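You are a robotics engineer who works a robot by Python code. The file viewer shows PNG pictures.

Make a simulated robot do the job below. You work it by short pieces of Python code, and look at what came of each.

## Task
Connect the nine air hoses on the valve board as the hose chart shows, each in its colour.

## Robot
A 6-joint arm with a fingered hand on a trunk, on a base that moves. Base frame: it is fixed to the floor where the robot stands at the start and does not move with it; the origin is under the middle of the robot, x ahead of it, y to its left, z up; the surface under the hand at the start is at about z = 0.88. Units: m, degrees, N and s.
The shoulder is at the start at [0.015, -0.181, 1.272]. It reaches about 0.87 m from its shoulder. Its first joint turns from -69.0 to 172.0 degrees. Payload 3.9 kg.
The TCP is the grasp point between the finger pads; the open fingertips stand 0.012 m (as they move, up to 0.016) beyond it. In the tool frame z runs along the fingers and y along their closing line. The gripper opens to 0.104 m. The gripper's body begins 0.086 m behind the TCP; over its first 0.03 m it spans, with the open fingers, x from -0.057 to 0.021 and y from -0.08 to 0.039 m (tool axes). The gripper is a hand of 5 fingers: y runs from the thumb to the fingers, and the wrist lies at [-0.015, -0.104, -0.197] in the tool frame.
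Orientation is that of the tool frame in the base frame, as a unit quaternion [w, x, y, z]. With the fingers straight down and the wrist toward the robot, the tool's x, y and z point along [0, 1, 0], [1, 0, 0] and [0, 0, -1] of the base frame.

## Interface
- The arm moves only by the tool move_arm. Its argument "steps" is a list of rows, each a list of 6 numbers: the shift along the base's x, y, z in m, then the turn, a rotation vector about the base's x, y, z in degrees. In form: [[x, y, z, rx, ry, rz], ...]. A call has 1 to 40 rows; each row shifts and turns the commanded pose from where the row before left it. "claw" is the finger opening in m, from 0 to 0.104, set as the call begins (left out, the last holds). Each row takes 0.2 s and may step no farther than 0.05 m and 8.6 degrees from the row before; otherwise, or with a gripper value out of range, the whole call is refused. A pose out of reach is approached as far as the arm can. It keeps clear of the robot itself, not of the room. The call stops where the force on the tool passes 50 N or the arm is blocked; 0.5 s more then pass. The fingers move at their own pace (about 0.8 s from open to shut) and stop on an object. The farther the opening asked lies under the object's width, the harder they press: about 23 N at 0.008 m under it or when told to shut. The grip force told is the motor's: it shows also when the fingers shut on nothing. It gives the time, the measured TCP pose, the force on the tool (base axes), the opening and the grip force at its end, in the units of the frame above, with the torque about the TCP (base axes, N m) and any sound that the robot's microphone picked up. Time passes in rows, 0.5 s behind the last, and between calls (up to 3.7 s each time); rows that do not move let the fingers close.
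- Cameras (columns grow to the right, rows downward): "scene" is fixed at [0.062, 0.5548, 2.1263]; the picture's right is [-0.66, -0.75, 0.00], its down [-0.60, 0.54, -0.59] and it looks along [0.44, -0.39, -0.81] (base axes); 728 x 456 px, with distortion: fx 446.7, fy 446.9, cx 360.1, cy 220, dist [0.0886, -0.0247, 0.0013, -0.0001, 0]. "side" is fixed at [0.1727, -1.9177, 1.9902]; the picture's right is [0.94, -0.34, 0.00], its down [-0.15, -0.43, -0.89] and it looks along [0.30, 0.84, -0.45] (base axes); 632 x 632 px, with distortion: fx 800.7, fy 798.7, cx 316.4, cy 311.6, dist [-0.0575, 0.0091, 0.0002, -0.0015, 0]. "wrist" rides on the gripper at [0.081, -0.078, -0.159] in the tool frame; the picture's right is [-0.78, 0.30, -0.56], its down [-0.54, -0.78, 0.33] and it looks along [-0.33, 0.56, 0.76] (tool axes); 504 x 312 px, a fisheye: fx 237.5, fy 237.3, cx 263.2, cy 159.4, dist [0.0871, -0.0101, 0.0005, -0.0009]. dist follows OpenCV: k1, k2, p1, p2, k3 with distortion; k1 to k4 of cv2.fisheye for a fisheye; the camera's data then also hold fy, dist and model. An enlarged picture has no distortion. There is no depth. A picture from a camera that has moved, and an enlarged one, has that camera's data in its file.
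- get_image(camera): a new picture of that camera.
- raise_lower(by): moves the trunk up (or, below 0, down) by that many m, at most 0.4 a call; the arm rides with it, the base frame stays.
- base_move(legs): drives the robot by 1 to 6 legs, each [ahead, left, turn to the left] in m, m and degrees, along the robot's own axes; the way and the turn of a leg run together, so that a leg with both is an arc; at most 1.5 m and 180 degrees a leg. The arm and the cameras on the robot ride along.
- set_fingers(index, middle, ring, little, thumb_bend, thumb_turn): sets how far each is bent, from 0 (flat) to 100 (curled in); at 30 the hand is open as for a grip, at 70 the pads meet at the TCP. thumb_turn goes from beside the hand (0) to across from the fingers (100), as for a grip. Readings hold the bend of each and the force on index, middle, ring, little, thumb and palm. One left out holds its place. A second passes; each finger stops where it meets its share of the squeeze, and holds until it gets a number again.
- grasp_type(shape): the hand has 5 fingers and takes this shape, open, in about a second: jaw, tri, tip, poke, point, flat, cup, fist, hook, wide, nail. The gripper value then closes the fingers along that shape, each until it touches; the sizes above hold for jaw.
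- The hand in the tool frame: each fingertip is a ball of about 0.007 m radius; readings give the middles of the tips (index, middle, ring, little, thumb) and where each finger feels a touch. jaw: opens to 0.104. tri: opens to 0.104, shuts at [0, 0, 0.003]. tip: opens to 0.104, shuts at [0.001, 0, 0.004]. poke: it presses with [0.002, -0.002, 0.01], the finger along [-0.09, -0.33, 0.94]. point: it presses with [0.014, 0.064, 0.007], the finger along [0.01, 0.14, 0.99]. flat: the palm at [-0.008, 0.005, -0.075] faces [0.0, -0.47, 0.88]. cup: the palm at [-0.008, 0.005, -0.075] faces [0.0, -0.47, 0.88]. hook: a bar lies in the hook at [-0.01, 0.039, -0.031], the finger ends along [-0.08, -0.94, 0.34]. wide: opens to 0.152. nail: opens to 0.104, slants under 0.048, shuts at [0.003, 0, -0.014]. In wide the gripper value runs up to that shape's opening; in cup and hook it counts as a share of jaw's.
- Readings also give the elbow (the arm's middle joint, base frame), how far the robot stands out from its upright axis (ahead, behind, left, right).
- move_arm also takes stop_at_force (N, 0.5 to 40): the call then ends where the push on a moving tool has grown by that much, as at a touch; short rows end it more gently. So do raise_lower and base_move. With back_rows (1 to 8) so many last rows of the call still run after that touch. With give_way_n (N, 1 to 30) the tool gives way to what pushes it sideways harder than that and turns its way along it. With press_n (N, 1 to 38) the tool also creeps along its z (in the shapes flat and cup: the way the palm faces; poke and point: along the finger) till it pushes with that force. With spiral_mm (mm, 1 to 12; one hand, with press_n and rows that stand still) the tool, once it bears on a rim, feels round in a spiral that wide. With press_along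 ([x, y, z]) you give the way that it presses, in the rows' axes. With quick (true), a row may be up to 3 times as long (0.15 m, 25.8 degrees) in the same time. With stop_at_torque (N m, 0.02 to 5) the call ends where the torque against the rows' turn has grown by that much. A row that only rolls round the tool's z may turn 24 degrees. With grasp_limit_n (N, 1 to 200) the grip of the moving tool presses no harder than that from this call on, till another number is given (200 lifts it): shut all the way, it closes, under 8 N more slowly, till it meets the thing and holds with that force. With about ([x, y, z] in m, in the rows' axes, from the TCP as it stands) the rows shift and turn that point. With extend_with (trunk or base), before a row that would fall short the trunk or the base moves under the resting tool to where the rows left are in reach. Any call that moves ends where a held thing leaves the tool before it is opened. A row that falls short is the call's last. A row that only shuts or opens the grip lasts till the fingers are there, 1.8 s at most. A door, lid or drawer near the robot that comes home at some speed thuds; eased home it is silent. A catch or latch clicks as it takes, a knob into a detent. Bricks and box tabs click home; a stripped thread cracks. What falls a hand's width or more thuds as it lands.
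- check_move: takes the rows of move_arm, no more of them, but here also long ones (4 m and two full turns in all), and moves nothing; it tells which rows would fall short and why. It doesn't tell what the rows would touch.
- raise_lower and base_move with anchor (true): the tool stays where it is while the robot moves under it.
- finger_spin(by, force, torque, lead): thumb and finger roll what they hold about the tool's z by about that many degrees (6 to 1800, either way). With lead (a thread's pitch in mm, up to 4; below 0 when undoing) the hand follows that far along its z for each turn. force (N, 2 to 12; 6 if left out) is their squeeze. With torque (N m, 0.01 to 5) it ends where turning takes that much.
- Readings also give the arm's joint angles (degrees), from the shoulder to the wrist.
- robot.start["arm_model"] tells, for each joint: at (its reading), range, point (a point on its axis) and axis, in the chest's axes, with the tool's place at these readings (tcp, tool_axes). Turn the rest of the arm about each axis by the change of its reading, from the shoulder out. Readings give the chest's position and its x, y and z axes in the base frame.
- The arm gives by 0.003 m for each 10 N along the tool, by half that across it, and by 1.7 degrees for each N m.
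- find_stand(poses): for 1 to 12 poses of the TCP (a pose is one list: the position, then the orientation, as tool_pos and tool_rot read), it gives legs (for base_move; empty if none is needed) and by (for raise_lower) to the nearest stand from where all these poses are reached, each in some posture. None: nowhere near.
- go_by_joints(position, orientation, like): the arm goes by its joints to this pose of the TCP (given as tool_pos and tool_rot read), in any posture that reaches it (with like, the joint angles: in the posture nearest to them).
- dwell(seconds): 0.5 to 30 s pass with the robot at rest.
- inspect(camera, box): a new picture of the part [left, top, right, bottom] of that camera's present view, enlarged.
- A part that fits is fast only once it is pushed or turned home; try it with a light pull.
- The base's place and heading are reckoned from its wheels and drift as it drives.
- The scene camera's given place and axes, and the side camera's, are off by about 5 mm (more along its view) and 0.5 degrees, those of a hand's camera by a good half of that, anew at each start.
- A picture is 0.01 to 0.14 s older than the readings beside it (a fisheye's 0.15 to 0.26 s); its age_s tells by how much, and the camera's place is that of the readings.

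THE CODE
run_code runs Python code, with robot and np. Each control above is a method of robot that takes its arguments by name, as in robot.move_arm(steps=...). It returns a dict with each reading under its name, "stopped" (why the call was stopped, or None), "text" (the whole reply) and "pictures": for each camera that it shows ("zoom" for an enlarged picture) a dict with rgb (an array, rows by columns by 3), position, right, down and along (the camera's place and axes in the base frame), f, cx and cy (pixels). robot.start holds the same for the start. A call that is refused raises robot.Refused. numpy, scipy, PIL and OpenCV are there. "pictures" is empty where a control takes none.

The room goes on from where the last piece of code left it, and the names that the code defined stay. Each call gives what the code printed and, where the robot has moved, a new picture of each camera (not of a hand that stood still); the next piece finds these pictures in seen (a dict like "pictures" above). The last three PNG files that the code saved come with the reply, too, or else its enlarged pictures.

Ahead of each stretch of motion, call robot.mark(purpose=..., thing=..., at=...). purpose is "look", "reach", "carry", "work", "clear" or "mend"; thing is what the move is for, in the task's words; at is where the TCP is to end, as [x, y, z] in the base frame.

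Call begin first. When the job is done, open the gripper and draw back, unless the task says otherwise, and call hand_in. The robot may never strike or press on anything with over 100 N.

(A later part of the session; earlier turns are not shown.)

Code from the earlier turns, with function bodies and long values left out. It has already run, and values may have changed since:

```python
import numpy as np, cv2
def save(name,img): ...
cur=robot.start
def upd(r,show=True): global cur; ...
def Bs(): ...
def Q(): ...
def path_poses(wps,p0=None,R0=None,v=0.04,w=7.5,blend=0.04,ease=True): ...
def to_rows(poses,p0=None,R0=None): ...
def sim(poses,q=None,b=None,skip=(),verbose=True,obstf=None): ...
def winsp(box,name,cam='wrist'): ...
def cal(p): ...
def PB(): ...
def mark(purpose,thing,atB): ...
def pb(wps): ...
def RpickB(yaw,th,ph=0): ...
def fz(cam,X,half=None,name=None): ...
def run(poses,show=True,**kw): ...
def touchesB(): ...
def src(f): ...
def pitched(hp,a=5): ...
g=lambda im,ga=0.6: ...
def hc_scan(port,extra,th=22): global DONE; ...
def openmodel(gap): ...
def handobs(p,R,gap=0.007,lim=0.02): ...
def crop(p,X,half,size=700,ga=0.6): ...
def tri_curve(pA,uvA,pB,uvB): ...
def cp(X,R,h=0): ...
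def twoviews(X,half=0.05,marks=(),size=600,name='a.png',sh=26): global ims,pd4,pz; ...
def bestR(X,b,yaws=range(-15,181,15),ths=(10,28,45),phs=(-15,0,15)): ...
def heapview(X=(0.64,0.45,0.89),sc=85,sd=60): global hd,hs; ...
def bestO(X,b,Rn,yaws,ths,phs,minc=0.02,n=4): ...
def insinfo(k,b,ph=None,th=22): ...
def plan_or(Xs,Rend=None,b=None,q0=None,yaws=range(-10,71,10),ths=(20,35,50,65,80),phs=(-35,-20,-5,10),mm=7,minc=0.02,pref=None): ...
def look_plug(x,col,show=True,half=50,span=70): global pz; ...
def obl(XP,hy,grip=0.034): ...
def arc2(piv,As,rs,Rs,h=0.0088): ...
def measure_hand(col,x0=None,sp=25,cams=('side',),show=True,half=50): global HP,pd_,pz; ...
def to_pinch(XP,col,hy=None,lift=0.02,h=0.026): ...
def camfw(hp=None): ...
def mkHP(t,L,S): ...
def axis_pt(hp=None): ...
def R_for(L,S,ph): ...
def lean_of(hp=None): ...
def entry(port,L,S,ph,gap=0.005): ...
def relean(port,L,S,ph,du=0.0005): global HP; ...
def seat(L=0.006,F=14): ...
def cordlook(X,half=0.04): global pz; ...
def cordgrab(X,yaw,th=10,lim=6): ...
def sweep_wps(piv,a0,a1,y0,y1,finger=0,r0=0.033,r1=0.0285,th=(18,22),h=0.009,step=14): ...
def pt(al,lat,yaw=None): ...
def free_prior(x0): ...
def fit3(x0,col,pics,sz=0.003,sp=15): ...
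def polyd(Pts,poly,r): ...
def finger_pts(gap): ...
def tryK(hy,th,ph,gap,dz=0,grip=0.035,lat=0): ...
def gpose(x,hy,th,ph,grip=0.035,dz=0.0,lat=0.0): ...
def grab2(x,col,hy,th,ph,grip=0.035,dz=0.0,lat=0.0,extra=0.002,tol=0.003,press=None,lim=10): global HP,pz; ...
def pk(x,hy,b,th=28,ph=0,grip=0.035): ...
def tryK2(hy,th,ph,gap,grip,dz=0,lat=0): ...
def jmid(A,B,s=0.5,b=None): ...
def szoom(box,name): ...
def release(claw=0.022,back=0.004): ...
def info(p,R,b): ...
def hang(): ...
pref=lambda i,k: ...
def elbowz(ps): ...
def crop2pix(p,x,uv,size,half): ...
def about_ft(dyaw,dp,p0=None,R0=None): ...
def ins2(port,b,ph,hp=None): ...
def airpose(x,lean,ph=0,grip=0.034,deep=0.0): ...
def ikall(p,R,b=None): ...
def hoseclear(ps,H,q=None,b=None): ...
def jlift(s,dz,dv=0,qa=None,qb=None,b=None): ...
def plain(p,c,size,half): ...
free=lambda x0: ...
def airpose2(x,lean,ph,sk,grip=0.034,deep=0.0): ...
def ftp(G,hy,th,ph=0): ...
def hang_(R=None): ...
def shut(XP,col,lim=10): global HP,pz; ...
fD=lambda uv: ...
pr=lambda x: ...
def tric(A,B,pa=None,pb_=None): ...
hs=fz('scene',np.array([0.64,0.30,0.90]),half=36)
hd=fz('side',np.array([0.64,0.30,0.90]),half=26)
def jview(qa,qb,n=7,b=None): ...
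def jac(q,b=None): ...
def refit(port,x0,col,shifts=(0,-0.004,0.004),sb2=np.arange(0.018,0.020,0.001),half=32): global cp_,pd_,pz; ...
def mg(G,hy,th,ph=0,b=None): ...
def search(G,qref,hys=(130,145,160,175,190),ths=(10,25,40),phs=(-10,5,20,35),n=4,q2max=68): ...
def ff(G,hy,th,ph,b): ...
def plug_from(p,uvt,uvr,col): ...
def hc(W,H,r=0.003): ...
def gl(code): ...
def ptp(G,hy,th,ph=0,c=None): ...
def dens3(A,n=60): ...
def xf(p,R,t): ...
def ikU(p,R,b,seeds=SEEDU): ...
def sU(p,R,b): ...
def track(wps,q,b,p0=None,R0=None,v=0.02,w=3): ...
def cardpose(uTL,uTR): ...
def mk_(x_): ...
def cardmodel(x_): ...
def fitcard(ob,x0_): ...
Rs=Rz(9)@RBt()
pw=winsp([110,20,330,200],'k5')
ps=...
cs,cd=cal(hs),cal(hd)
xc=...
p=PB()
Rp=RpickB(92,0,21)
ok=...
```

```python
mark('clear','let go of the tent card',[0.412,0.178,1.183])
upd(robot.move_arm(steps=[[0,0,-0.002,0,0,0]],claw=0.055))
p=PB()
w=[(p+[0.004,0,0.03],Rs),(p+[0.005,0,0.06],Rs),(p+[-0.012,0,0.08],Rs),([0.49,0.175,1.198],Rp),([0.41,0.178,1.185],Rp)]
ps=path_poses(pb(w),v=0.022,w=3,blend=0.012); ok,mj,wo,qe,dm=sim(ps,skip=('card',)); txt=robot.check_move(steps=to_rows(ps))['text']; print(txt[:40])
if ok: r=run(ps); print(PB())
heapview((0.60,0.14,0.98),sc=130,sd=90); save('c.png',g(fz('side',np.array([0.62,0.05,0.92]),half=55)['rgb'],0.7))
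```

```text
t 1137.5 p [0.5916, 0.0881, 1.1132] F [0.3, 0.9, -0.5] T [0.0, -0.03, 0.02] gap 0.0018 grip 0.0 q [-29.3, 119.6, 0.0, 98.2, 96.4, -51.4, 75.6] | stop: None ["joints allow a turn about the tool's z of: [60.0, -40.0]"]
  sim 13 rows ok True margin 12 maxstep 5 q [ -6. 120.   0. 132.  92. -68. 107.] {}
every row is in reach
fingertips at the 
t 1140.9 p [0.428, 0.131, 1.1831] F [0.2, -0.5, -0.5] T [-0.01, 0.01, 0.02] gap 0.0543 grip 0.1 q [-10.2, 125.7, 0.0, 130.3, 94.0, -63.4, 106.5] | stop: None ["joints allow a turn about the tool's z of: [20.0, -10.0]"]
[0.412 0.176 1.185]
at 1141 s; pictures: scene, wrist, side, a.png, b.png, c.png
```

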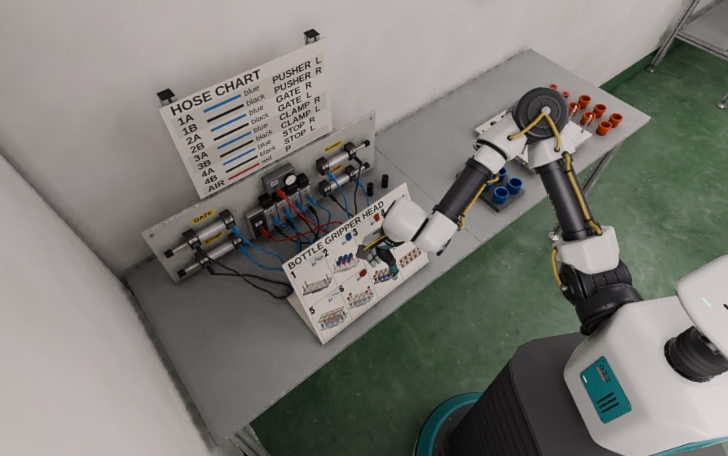

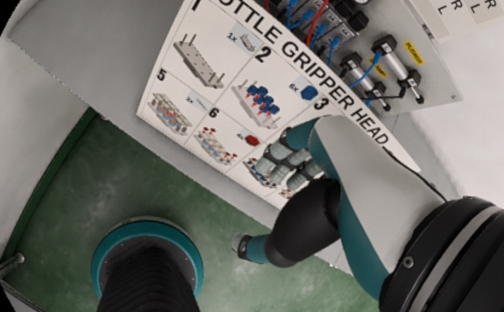

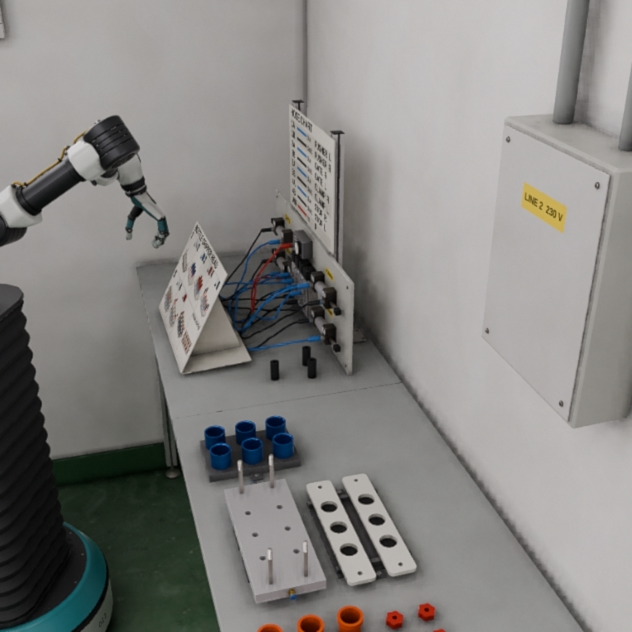

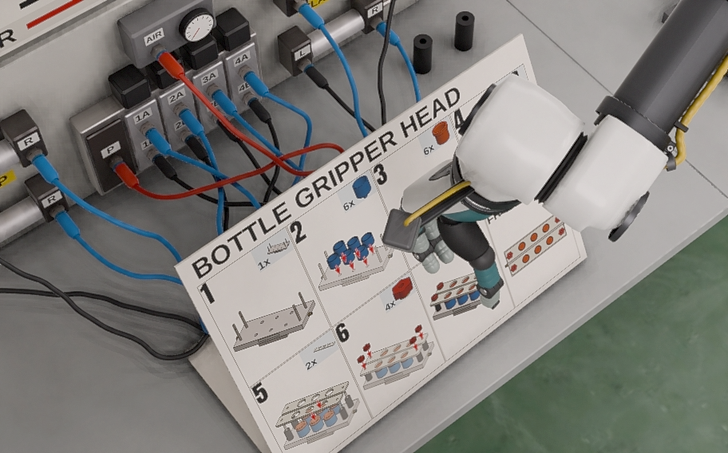

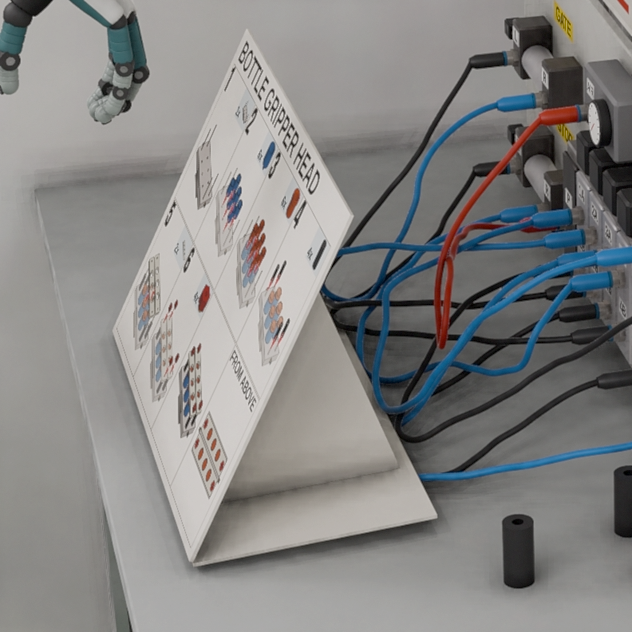

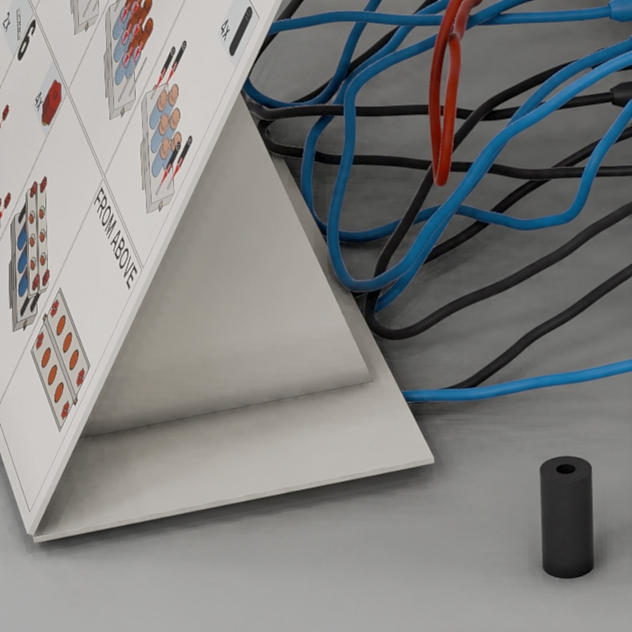

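```python
cs,cd=cal(hs),cal(hd)
xc=fitcard([(cs,'BR',(587,256)),(cd,'BR',(194,564)),(cs,'TL',(175,265)),(cd,'TL',(247,29)),(cd,'RR',(437,517)),(cd,'TR',(354,216)),(cs,'TR',(522,33)),(cd,'BL',(112,330))],xc)
mark('work','tent card, slide it back to its place',[0.48,0.178,0.914])
r=upd(robot.raise_lower(by=-0.228)); print(PB(),Q(),Bs())
ps=path_poses(pb([([0.410,0.178,0.935],Rp),([0.412,0.178,0.915],Rp),([0.43,0.178,0.914],Rp),([0.456,0.178,0.914],Rp)]),v=0.008,w=3,blend=0.004); ok,mj,wo,qe,dm=sim(ps,skip=('card',)); txt=robot.check_move(steps=to_rows(ps))['text']; print(txt[:40])
if txt.startswith('every'): r=run(ps,claw=0.004,stop_at_force=10); print(PB(),touchesB(),cur['finger forces'])
heapview((0.60,0.14,0.98),sc=130,sd=90); save('c.png',g(fz('side',np.array([0.66,0.05,0.92]),half=55)['rgb'],0.7))
```

```text
front mid [0.455 0.14  0.886] yaw 1.8 tilt 2.5 roll -0.4 res 1.9
{'BR': [0.461, -0.07, 0.89], 'BL': [0.448, 0.35, 0.886], 'RR': [0.651, -0.064, 0.899], 'RL': [0.638, 0.356, 0.896], 'TL': [0.587, 0.356, 1.155], 'TR': [0.6, -0.064, 1.158], 'G': [0.576, 0.149, 1.119], 'C': [0.558, 0.144, 0.98]}
t 1144.4 p [0.4268, 0.1326, 0.9567] F [-0.2, -0.5, -0.4] T [0.0, 0.02, 0.02] gap 0.0543 grip 0.1 q [15.5, 98.7, 0.0, 137.3, 85.7, -93.6, 106.6] | stop: None []
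[0.41  0.177 0.959] [ 15.5  98.7   0.  137.3  85.7 -93.6 106.6] [-0.0834, 0.0279, 56.4, 1.1179]
  sim 13 rows ok True margin 12 maxstep 2 q [-14. 115.   0. 124.  85. -66. 102.] {'table': (0.037, 12, 18)}
would fall short: row 5 (row 5: the arm
at 1144 s; pictures: scene, wrist, side, a.png, b.png, c.png
```

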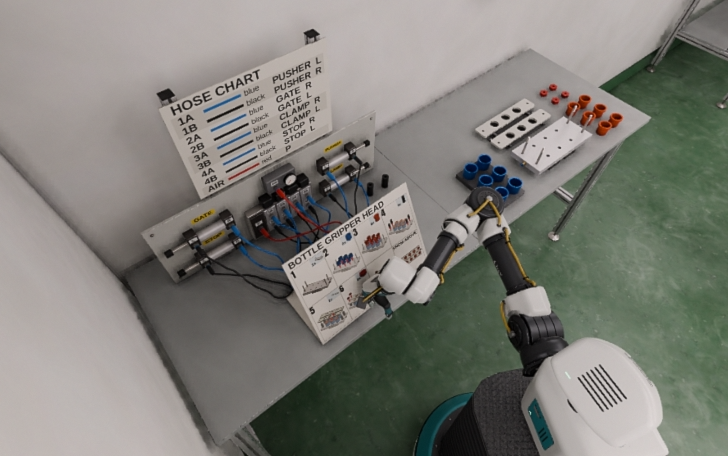

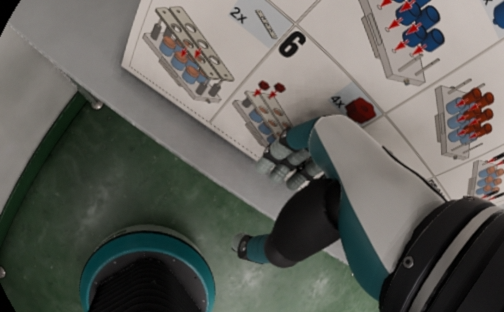

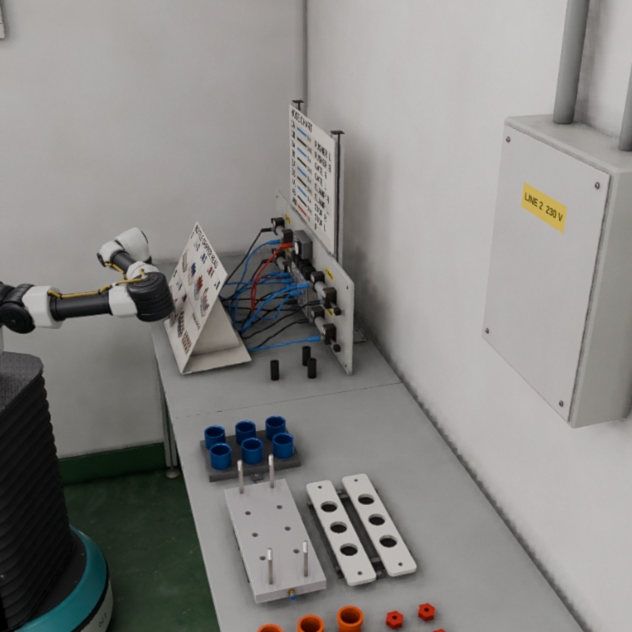

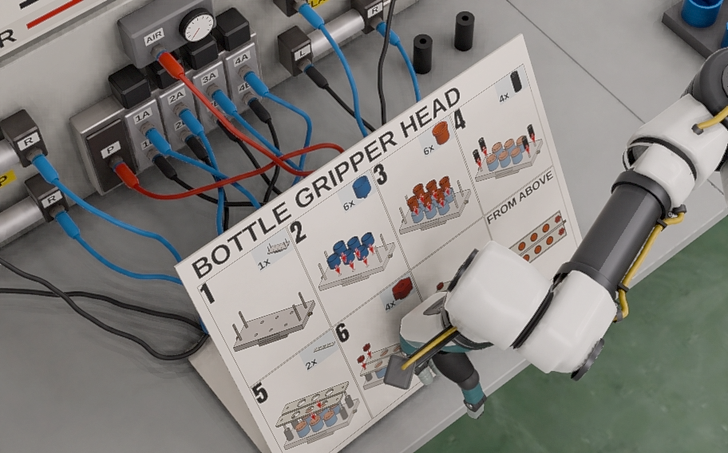

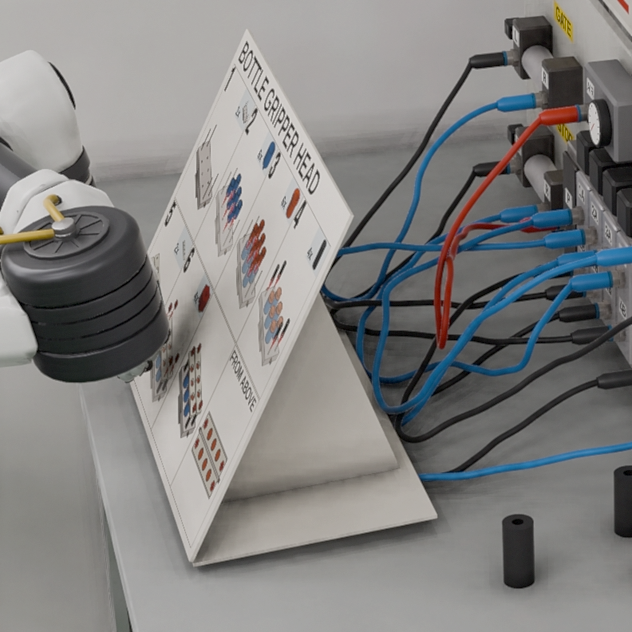

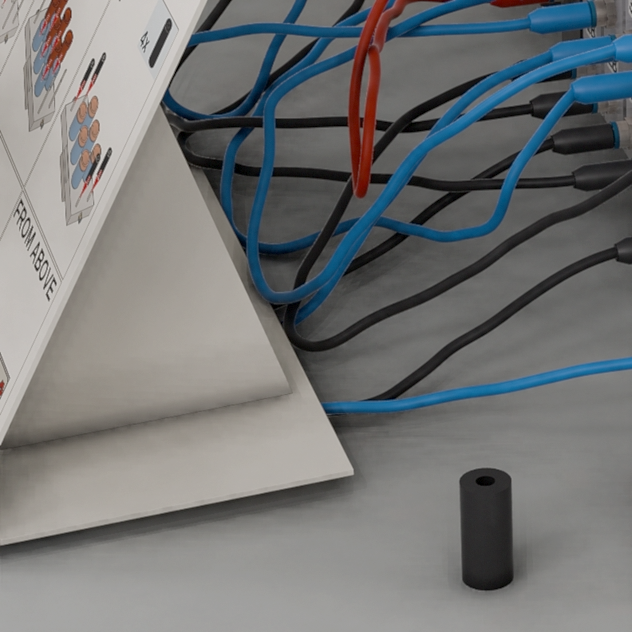

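```python
print(txt); print(hang_())
def pushpath(hy,ph_,vv,uend,th=0):
    Rq=RpickB(hy,th,ph_); return path_poses(pb([([0.411,vv,0.935],Rq),([0.414,vv,0.915],Rq),([0.43,vv,0.914],Rq),([uend,vv,0.914],Rq)]),v=0.008,w=3,blend=0.004)
for hy,ph_,vv in [(92,21,0.178),(92,21,0.185),(88,21,0.178),(96,21,0.178),(92,24,0.178),(92,17,0.178),(88,24,0.182)]:
    t_=robot.check_move(steps=to_rows(pushpath(hy,ph_,vv,0.49)))['text'].split('\n')[0]; print(hy,ph_,vv,t_[:150])
```

```text
would fall short: row 5 (row 5: the arm can't take that pose from this posture; short by 0.008 m and 0.0 degrees; another posture of the arm reaches the last pose; with extend_with the robot looks for a place from which the rows are in reach)
fingertips at the last pose, as now bent (base frame): [[0.505, 0.134, 0.893], [0.503, 0.117, 0.894], [0.504, 0.1, 0.897], [0.509, 0.084, 0.907], [0.439, 0.132, 0.92]]
[91.8 -0.4 20.9]
92 21 0.178 would fall short: row 5 (row 5: the arm can't take that pose from this posture; short by 0.009 m and 0.0 degrees; another posture of the arm reaches t
92 21 0.185 every row is in reach
88 21 0.178 every row is in reach
96 21 0.178 would fall short: row 3, 6 (row 3: the arm can't take that pose from this posture; short by 0.005 m and 1.0 degrees; another posture of the arm reache
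92 24 0.178 would fall short: row 7 (row 7: the arm can't take that pose from this posture; short by 0.006 m and 0.0 degrees; another posture of the arm reaches t
92 17 0.178 would fall short: row 7 (row 7: the arm can't take that pose from this posture; short by 0.007 m and 0.0 degrees; another posture of the arm reaches t
88 24 0.182 every row is in reach
at 1144 s; pictures: scene, wrist, side
```

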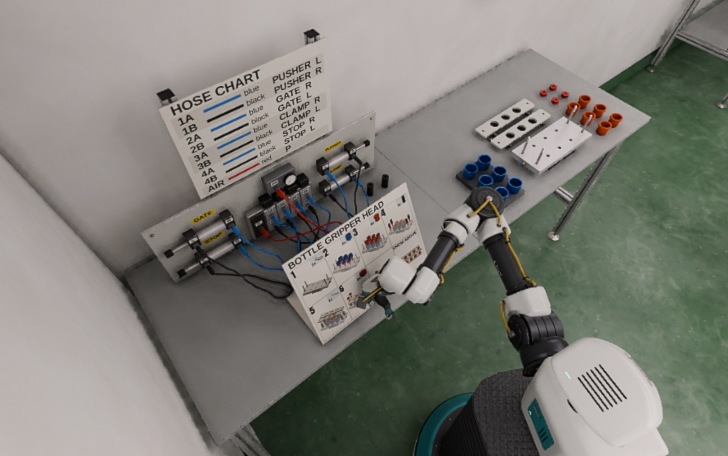

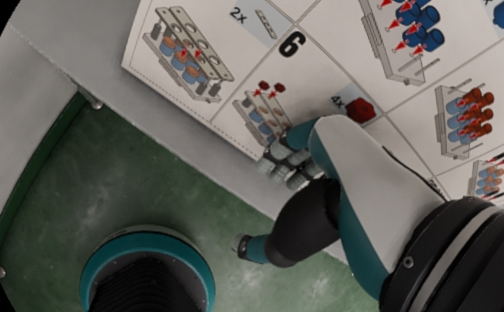

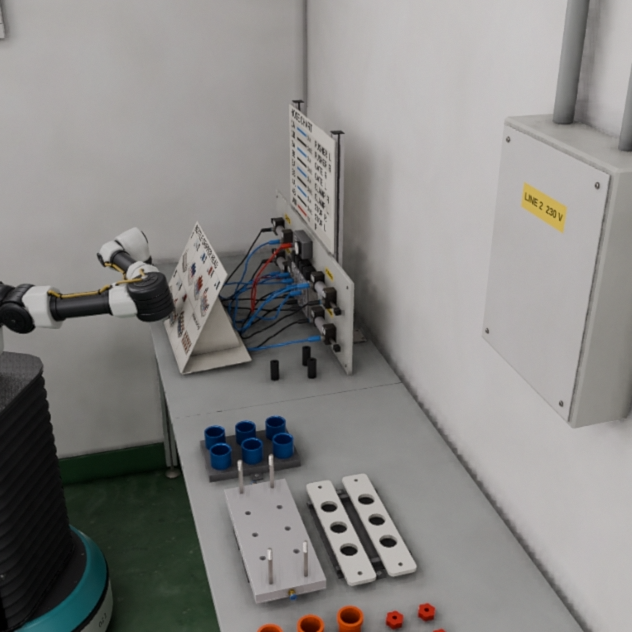

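```python
Rp=RpickB(87,0,21); ps=pushpath(87,21,0.176,0.462); txt=robot.check_move(steps=to_rows(ps))['text']; print(txt[:40])
if txt.startswith('every'): r=run(ps,claw=0.004,stop_at_force=10); print(PB(),touchesB(),cur['finger forces'])
heapview((0.60,0.14,0.98),sc=130,sd=90); save('c.png',g(fz('side',np.array([0.68,0.05,0.92]),half=55)['rgb'],0.7))
```

```text
would fall short: row 5 (row 5: the arm
at 1144 s; pictures: scene, wrist, side, a.png, b.png, c.png
```

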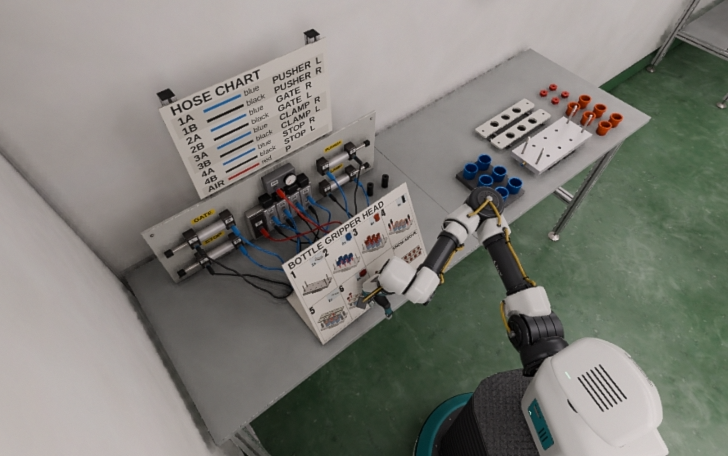

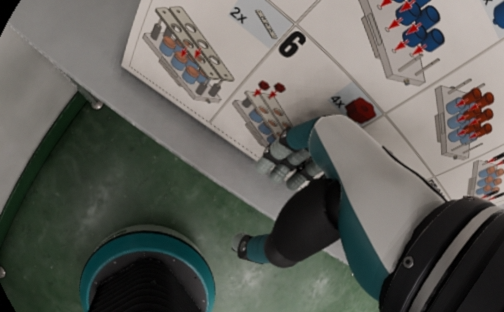

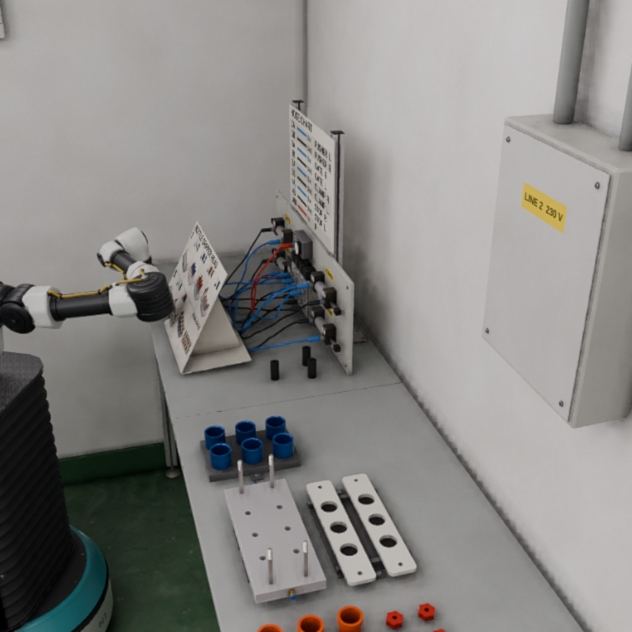

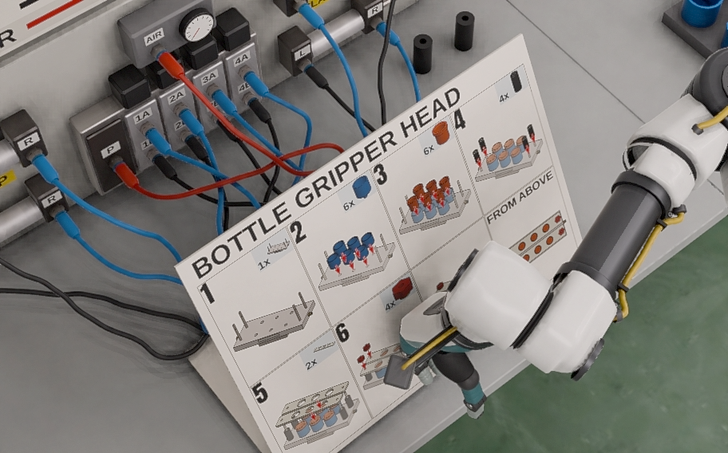

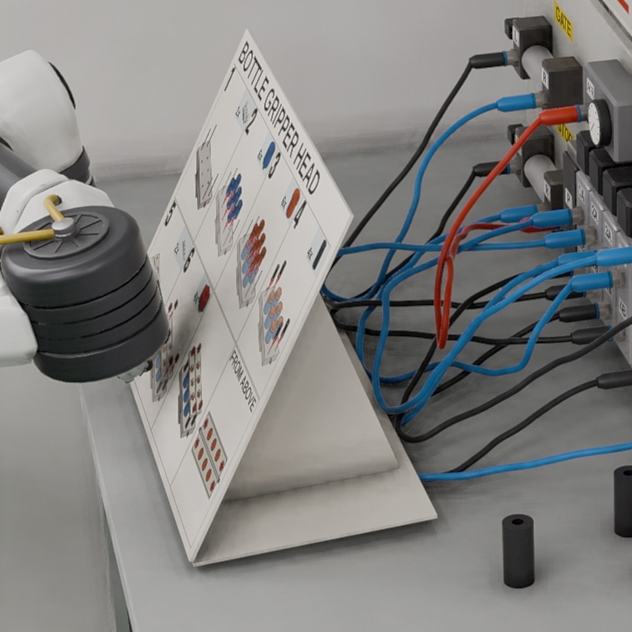

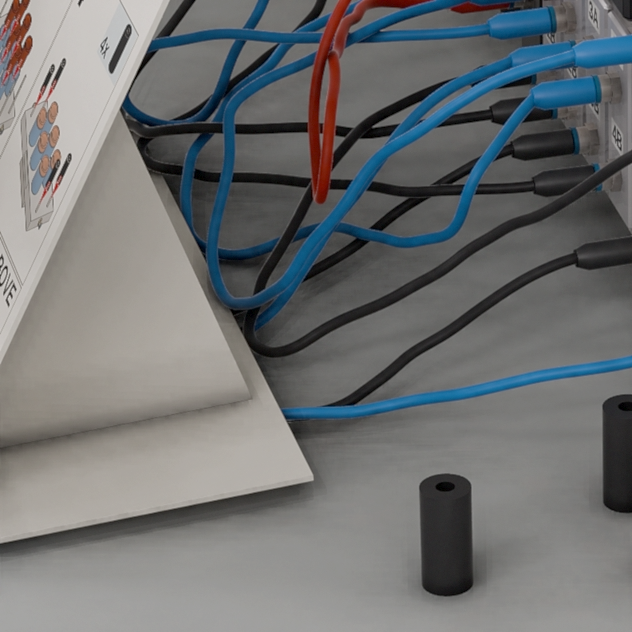

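```python
good=[]
for hy,ph_,vv in [(88,21,0.182),(88,21,0.186),(90,21,0.186),(88,21,0.19),(85,21,0.184),(88,23,0.186)]:
    t_=robot.check_move(steps=to_rows(pushpath(hy,ph_,vv,0.462)))['text'].split('\n')[0]; print(hy,ph_,vv,t_[:110])
    if t_.startswith('every'): good.append((hy,ph_,vv))
if (88,21,0.186) in good:
    Rp=RpickB(88,0,21); ps=pushpath(88,21,0.186,0.462)
    r=run(ps,claw=0.004,stop_at_force=10); print(PB(),touchesB(),cur['finger forces'])
    heapview((0.60,0.14,0.98),sc=130,sd=90); save('c.png',g(fz('side',np.array([0.68,0.05,0.92]),half=55)['rgb'],0.7))
```

```text
88 21 0.182 every row is in reach
88 21 0.186 every row is in reach
90 21 0.186 every row is in reach
88 21 0.19 every row is in reach
85 21 0.184 every row is in reach
88 23 0.186 every row is in reach
t 1148.8 p [0.4801, 0.137, 0.911] F [-3.7, 3.0, 3.8] T [-0.09, -0.21, 0.05] gap 0.0037 grip 0.0 q [2.1, 102.5, 0.0, 127.9, 79.8, -81.3, 105.2] | stop: None ['touch: [-, [-0.0103, 0.0471, -0.029], -, -, -]', "joints allow a turn about the tool's z of: [40.0, 0.0]"]
[0.463 0.187 0.913] [None, array([0.517, 0.175, 0.924]), None, None, None] [0.1, 5.7, 0.0, 0.0, 0.0, 0.0]
at 1149 s; pictures: scene, wrist, side, a.png, b.png, c.png
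```

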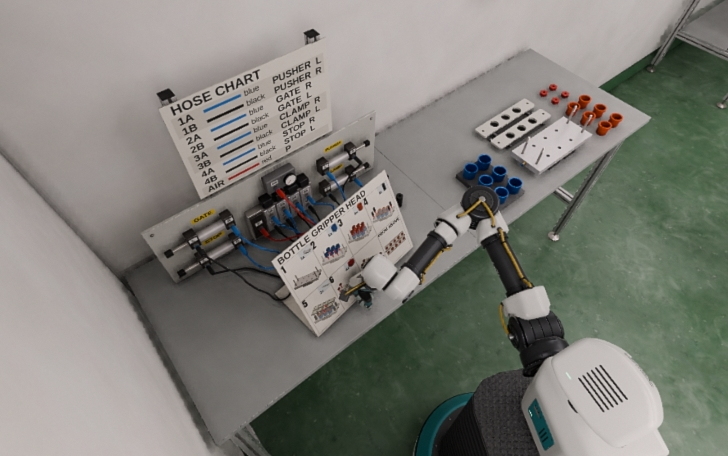

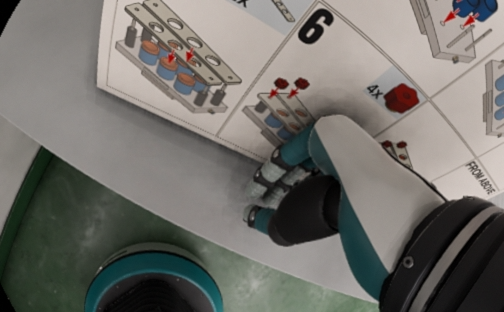

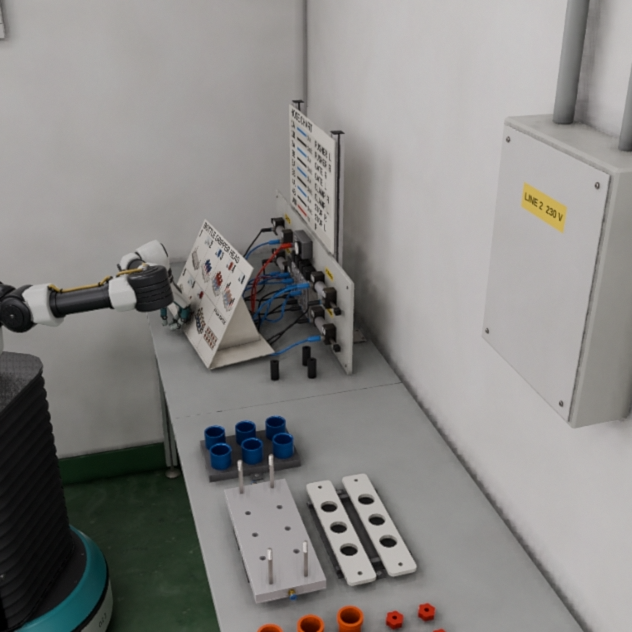

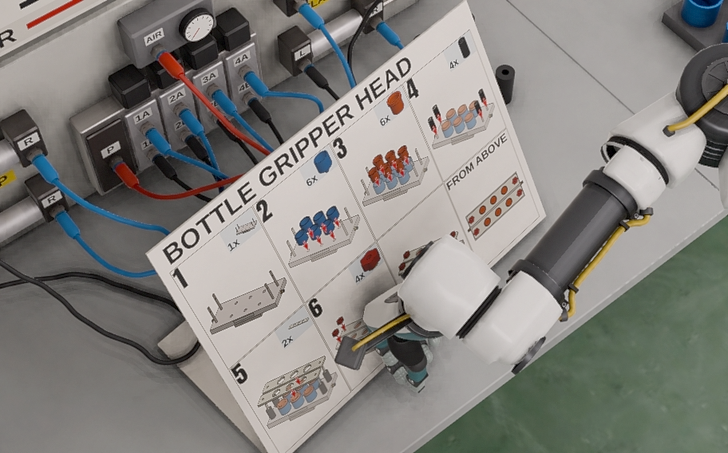

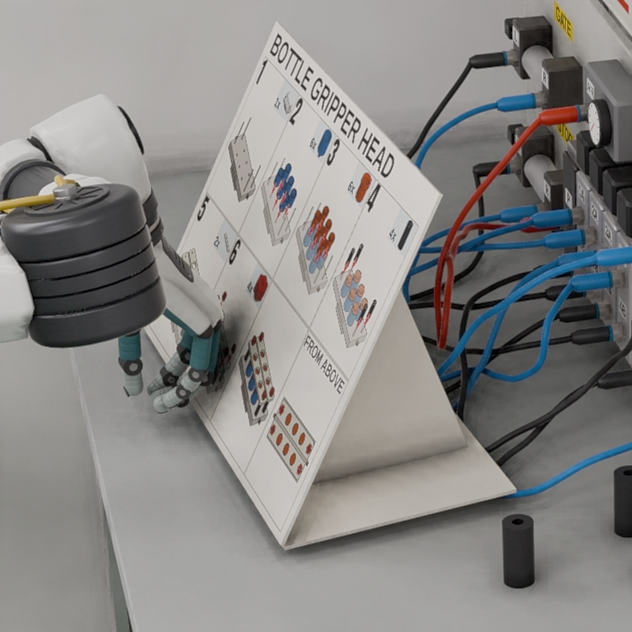

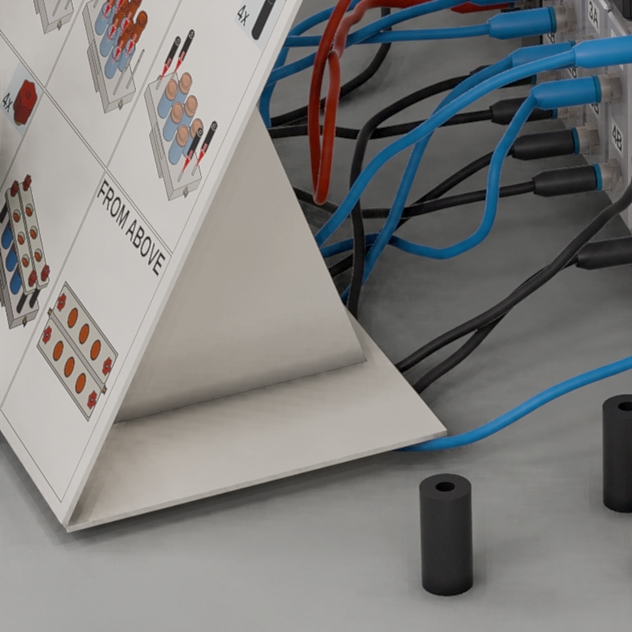

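```python
def offs(xc):
    m=cardmodel(xc); m0=cardmodel(np.array([0.525,0.146,0.882,0,0,0.]))
    o={k:round(float(np.linalg.norm(m[k]-m0[k]))*1000) for k in m}
    for nm,(a_,b_) in {'front mid':('BL','BR'),'rear mid':('RL','RR'),'top mid':('TL','TR'),'base mid':('BL','RR'),'plate mid':('BL','TR')}.items(): o[nm]=round(float(np.linalg.norm((m[a_]+m[b_]-m0[a_]-m0[b_])/2))*1000)
    print(o)
cs,cd=cal(hs),cal(hd)
xc=fitcard([(cs,'BR',(546,217)),(cd,'BR',(284,547)),(cs,'TL',(146,254)),(cd,'TL',(276,22)),(cd,'RR',(516,491)),(cd,'TR',(442,196)),(cs,'RL',(156,343))],xc); offs(xc)
```

```text
front mid [0.504 0.14  0.886] yaw 7.3 tilt 2.3 roll -0.9 res 2.2
{'BR': [0.53, -0.068, 0.891], 'BL': [0.477, 0.348, 0.884], 'RR': [0.719, -0.044, 0.9], 'RL': [0.665, 0.373, 0.893], 'TL': [0.615, 0.37, 1.152], 'TR': [0.668, -0.046, 1.159], 'G': [0.624, 0.162, 1.119], 'C': [0.606, 0.155, 0.98]}
{'BR': 10, 'BL': 49, 'RR': 25, 'RL': 53, 'TL': 62, 'TR': 23, 'G': 36, 'C': 28, 'front mid': 22, 'rear mid': 31, 'top mid': 38, 'base mid': 24, 'plate mid': 29}
at 1149 s; pictures: none, as the robot has not moved
```

```python
p=PB(); a=path_poses(pb([([p[0]-0.014,p[1]+0.006,p[2]+0.001],Rp)]),v=0.005,ease=False); b=path_poses(pb([([p[0]-0.028,0.255,p[2]+0.002],Rp)]),p0=a[-1][0],R0=a[-1][1],v=0.015,ease=False)
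ps=a+b; txt=robot.check_move(steps=to_rows(ps))['text']; print(txt[:100])
if txt.startswith('every'): r=run(ps+ps[-1:]*2); print(PB(),touchesB())
heapview((0.60,0.14,0.98),sc=130,sd=90); save('c.png',g(fz('side',np.array([0.68,0.05,0.92]),half=55)['rgb'],0.7))
```

```text
every row is in reach
fingertips at the last pose, as now bent (base frame): [[0.467, 0.213, 0.905],
t 1151.9 p [0.4591, 0.2085, 0.9119] F [0.4, 0.5, -0.1] T [-0.01, 0.0, -0.01] gap 0.0032 grip 0.0 q [-16.9, 142.8, 0.0, 123.8, 101.2, -44.9, 111.7] | stop: None ['mean force: [-0.31, 0.06, -0.2]', "joints allow a turn about the tool's z of: [0.0, -50.0]"]
[0.435 0.256 0.914] []
at 1152 s; pictures: scene, wrist, side, a.png, b.png, c.png
```

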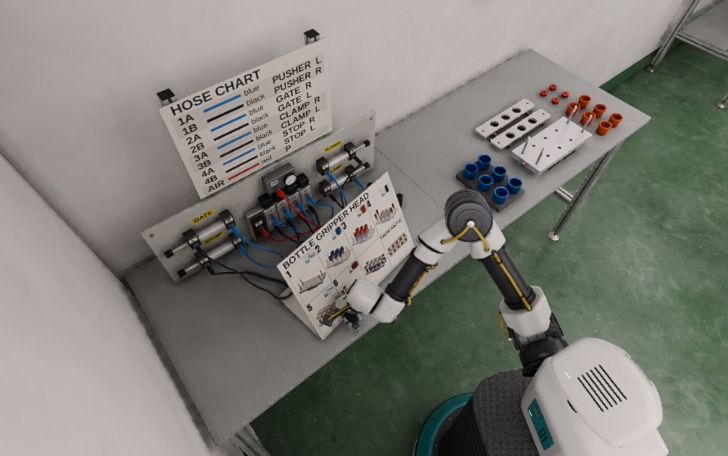

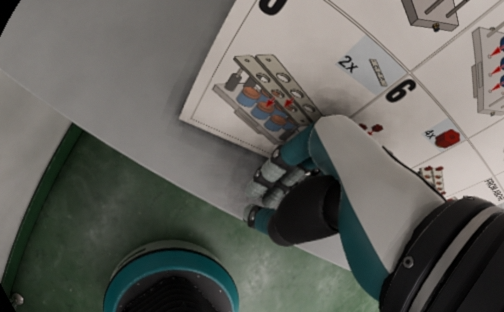

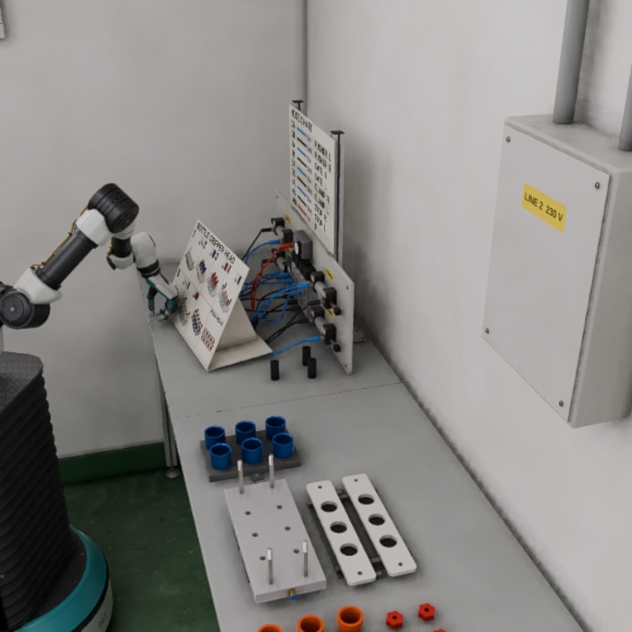

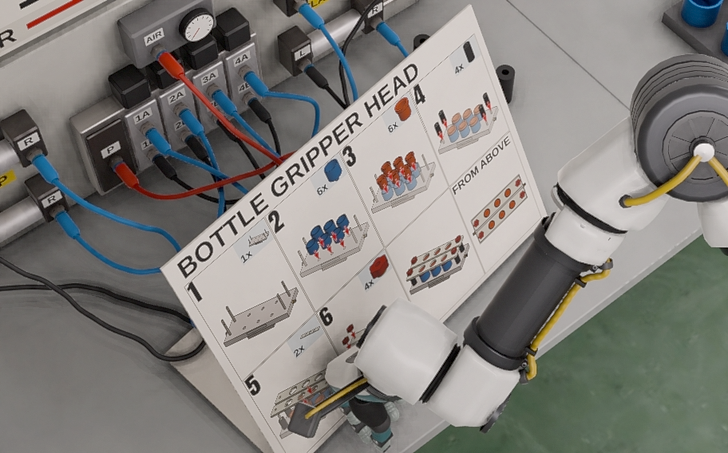

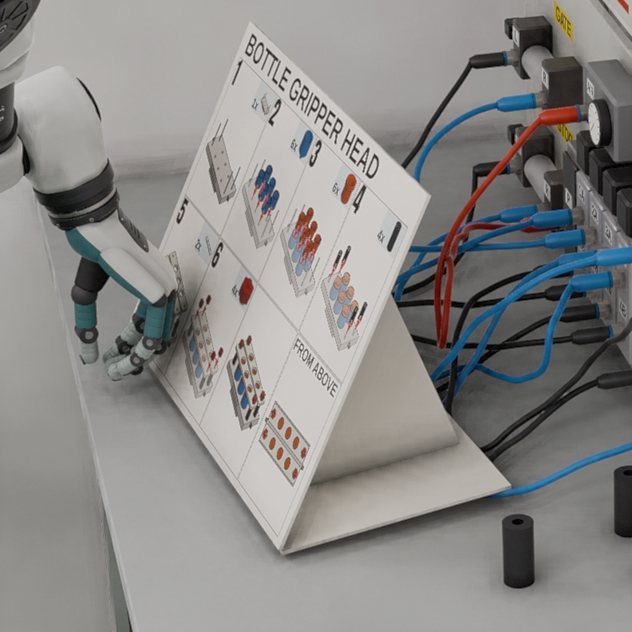

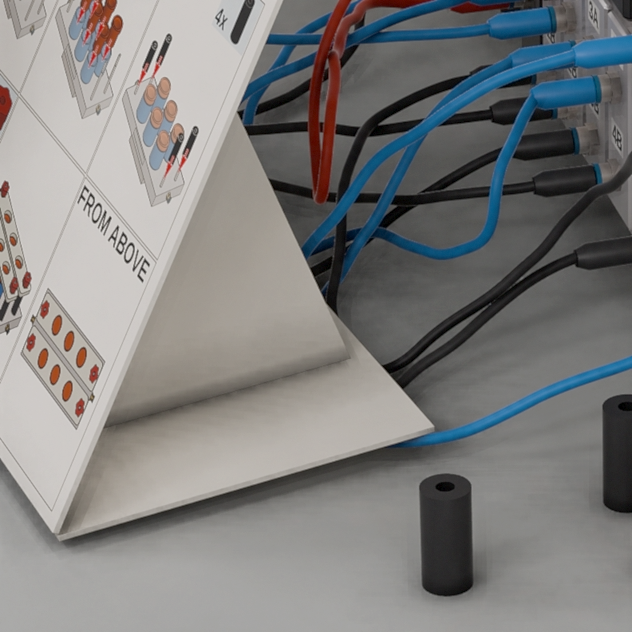

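```python
cs,cd=cal(hs),cal(hd)
xc=fitcard([(cs,'BR',(546,220)),(cd,'BR',(282,553)),(cs,'TL',(161,269)),(cd,'TL',(251,21)),(cd,'RR',(511,487)),(cd,'TR',(431,196)),(cs,'RL',(165,352)),(cs,'TR',(470,4))],xc); offs(xc)
p1=fz('scene',np.array([0.68,0.33,0.90]),half=45); save('a.png',g(p1['rgb'],0.7))
```

```text
front mid [0.495 0.137 0.884] yaw 9.2 tilt 3.7 roll -0.6 res 3.1
{'BR': [0.529, -0.07, 0.888], 'BL': [0.462, 0.344, 0.884], 'RR': [0.716, -0.04, 0.901], 'RL': [0.649, 0.375, 0.897], 'TL': [0.592, 0.368, 1.155], 'TR': [0.659, -0.047, 1.159], 'G': [0.609, 0.161, 1.12], 'C': [0.595, 0.154, 0.981]}
{'BR': 8, 'BL': 64, 'RR': 29, 'RL': 70, 'TL': 84, 'TR': 27, 'G': 49, 'C': 39, 'front mid': 31, 'rear mid': 42, 'top mid': 53, 'base mid': 33, 'plate mid': 40}
at 1152 s; pictures: a.png
```

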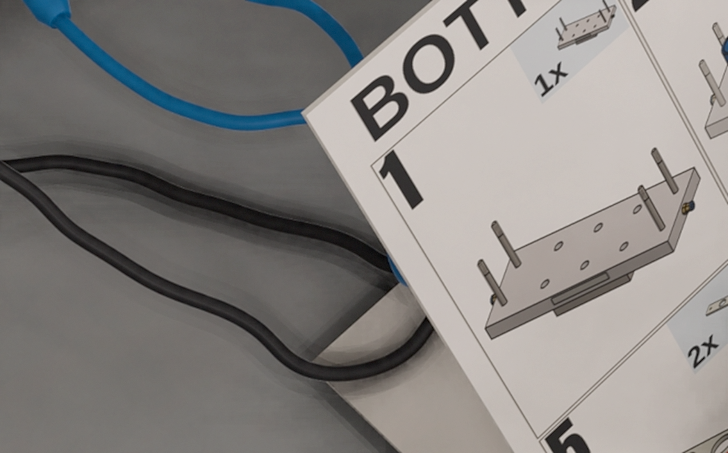

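```python
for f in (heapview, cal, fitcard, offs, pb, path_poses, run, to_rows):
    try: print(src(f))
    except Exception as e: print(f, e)
heapview((0.60,0.14,0.98),sc=130,sd=90)
```

```text
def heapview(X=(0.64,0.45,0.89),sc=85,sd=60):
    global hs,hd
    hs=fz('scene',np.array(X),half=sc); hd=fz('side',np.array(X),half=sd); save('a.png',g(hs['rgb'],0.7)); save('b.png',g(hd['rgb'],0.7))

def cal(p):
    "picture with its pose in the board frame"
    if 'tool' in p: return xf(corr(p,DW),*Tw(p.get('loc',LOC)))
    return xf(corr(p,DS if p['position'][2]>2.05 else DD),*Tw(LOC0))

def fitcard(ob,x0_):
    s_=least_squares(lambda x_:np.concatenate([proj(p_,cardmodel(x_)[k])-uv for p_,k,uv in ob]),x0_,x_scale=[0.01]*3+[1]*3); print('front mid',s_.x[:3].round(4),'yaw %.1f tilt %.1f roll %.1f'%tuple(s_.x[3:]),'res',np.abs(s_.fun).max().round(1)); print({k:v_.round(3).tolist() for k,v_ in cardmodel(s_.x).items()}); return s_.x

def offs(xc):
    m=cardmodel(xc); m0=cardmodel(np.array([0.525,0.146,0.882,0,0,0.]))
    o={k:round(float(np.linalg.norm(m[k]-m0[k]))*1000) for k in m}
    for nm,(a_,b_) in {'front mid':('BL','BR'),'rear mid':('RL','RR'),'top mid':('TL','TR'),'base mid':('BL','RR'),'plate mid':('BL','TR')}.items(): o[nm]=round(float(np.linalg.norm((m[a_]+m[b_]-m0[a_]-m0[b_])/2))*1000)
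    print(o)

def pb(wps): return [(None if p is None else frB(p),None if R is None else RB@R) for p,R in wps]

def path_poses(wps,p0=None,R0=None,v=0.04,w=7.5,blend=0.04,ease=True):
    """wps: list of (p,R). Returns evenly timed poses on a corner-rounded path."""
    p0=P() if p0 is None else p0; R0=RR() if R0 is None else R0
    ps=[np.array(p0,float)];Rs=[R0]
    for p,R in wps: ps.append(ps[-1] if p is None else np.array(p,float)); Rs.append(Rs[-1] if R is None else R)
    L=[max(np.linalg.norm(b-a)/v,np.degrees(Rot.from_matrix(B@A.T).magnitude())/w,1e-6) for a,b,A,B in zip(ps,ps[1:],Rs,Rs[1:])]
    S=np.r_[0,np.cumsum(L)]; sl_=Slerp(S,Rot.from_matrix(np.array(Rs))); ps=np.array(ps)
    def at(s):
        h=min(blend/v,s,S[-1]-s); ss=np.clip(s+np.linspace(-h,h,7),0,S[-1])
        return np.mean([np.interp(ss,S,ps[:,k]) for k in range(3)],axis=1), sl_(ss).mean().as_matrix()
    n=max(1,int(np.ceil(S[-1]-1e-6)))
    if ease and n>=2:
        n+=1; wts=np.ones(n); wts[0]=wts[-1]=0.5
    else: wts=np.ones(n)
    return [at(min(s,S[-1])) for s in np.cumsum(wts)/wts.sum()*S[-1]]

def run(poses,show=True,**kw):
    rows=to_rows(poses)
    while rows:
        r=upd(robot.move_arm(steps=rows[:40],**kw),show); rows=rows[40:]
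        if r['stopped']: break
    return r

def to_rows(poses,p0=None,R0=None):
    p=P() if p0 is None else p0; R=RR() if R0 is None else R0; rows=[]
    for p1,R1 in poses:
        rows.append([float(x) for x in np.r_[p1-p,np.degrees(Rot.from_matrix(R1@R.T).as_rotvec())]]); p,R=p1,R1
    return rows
at 1152 s; pictures: a.png, b.png
```

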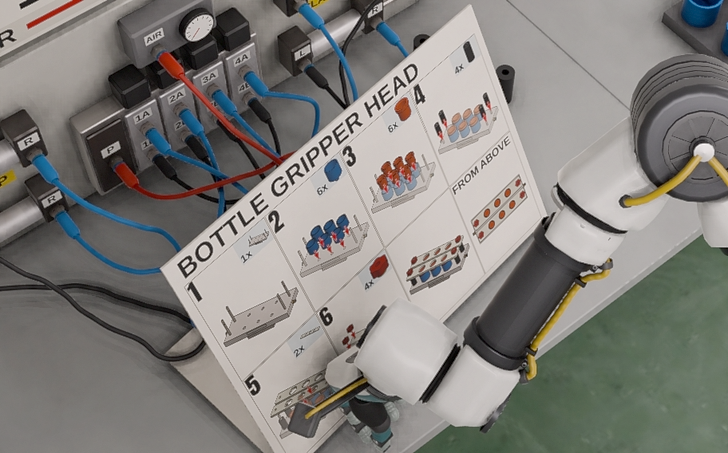

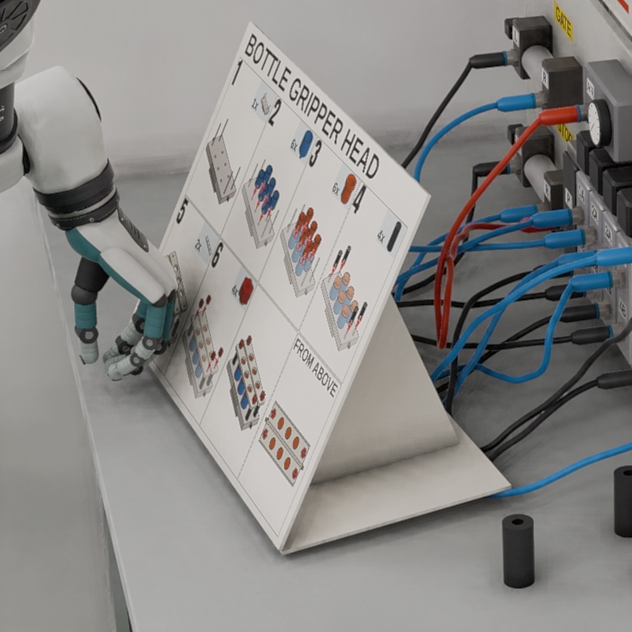

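```python
hs_a,hd_a=hs,hd
r_=robot.dwell(seconds=15)
heapview((0.60,0.14,0.98),sc=130,sd=90)
import cv2
for nm,A_,B_,pts in (('s',hs_a,hs,[(161,269),(470,4),(546,220),(165,352)]),('d',hd_a,hd,[(251,21),(282,553),(511,487),(431,196)])):
    a_=cv2.cvtColor(A_['rgb'],cv2.COLOR_RGB2GRAY); b_=cv2.cvtColor(B_['rgb'],cv2.COLOR_RGB2GRAY)
    p1_,st_,er_=cv2.calcOpticalFlowPyrLK(a_,b_,np.array(pts,np.float32).reshape(-1,1,2),None,winSize=(31,31))
    print(nm,(p1_.reshape(-1,2)-np.array(pts)).round(2).tolist())
print(r_['text'])
```

```text
s [[-0.01, 0.0], [-0.01, -0.04], [-0.11, 0.51], [-0.02, 0.0]]
d [[0.0, -0.0], [-0.0, 0.0], [-0.0, 0.0], [-0.01, -0.01]]
time_s: 1166.9
tool_pos: [0.4589, 0.2089, 0.912]
tool_rot: [-0.139, 0.741, 0.645, -0.123]
wrist_force: [-0.5, -0.1, -0.5]
mean force: [0.01, 0.02, -0.04]
torque: [0.02, -0.01, 0.01]
finger_gap: 0.0032
grip_force: 0.0
shape: jaw
bend: [68.0, 68.0, 69.0, 68.0, 68.0, 100.0]
finger forces: [0.0, 0.1, 0.1, 0.1, 0.0, 0.0]
fingertips: [[0.0055, 0.0091, 0.004], [-0.0108, 0.0089, 0.0035], [-0.0281, 0.0087, 0.0007], [-0.0421, 0.0123, -0.0123], [-0.0004, -0.0096, 0.0037]]
joint angles: [-17.0, 142.9, 0.0, 123.8, 101.1, -44.9, 111.7]
elbow: [0.3357, -0.0274, 1.3356]
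trunk travel left (down, up): [-0.224, 0.233]
robot x, y, heading: [-0.0834, 0.0279, 56.4]
stands out: [0.502, 0.287, 0.284, 0.461]
chest position: [-0.0784, 0.0336, 1.1181]
chest axes: [[0.5468, 0.8245, -0.1454], [-0.8331, 0.5531, 0.0032], [0.083, 0.1194, 0.9894]]
at 1167 s; pictures: scene, wrist, side, a.png, b.png
```

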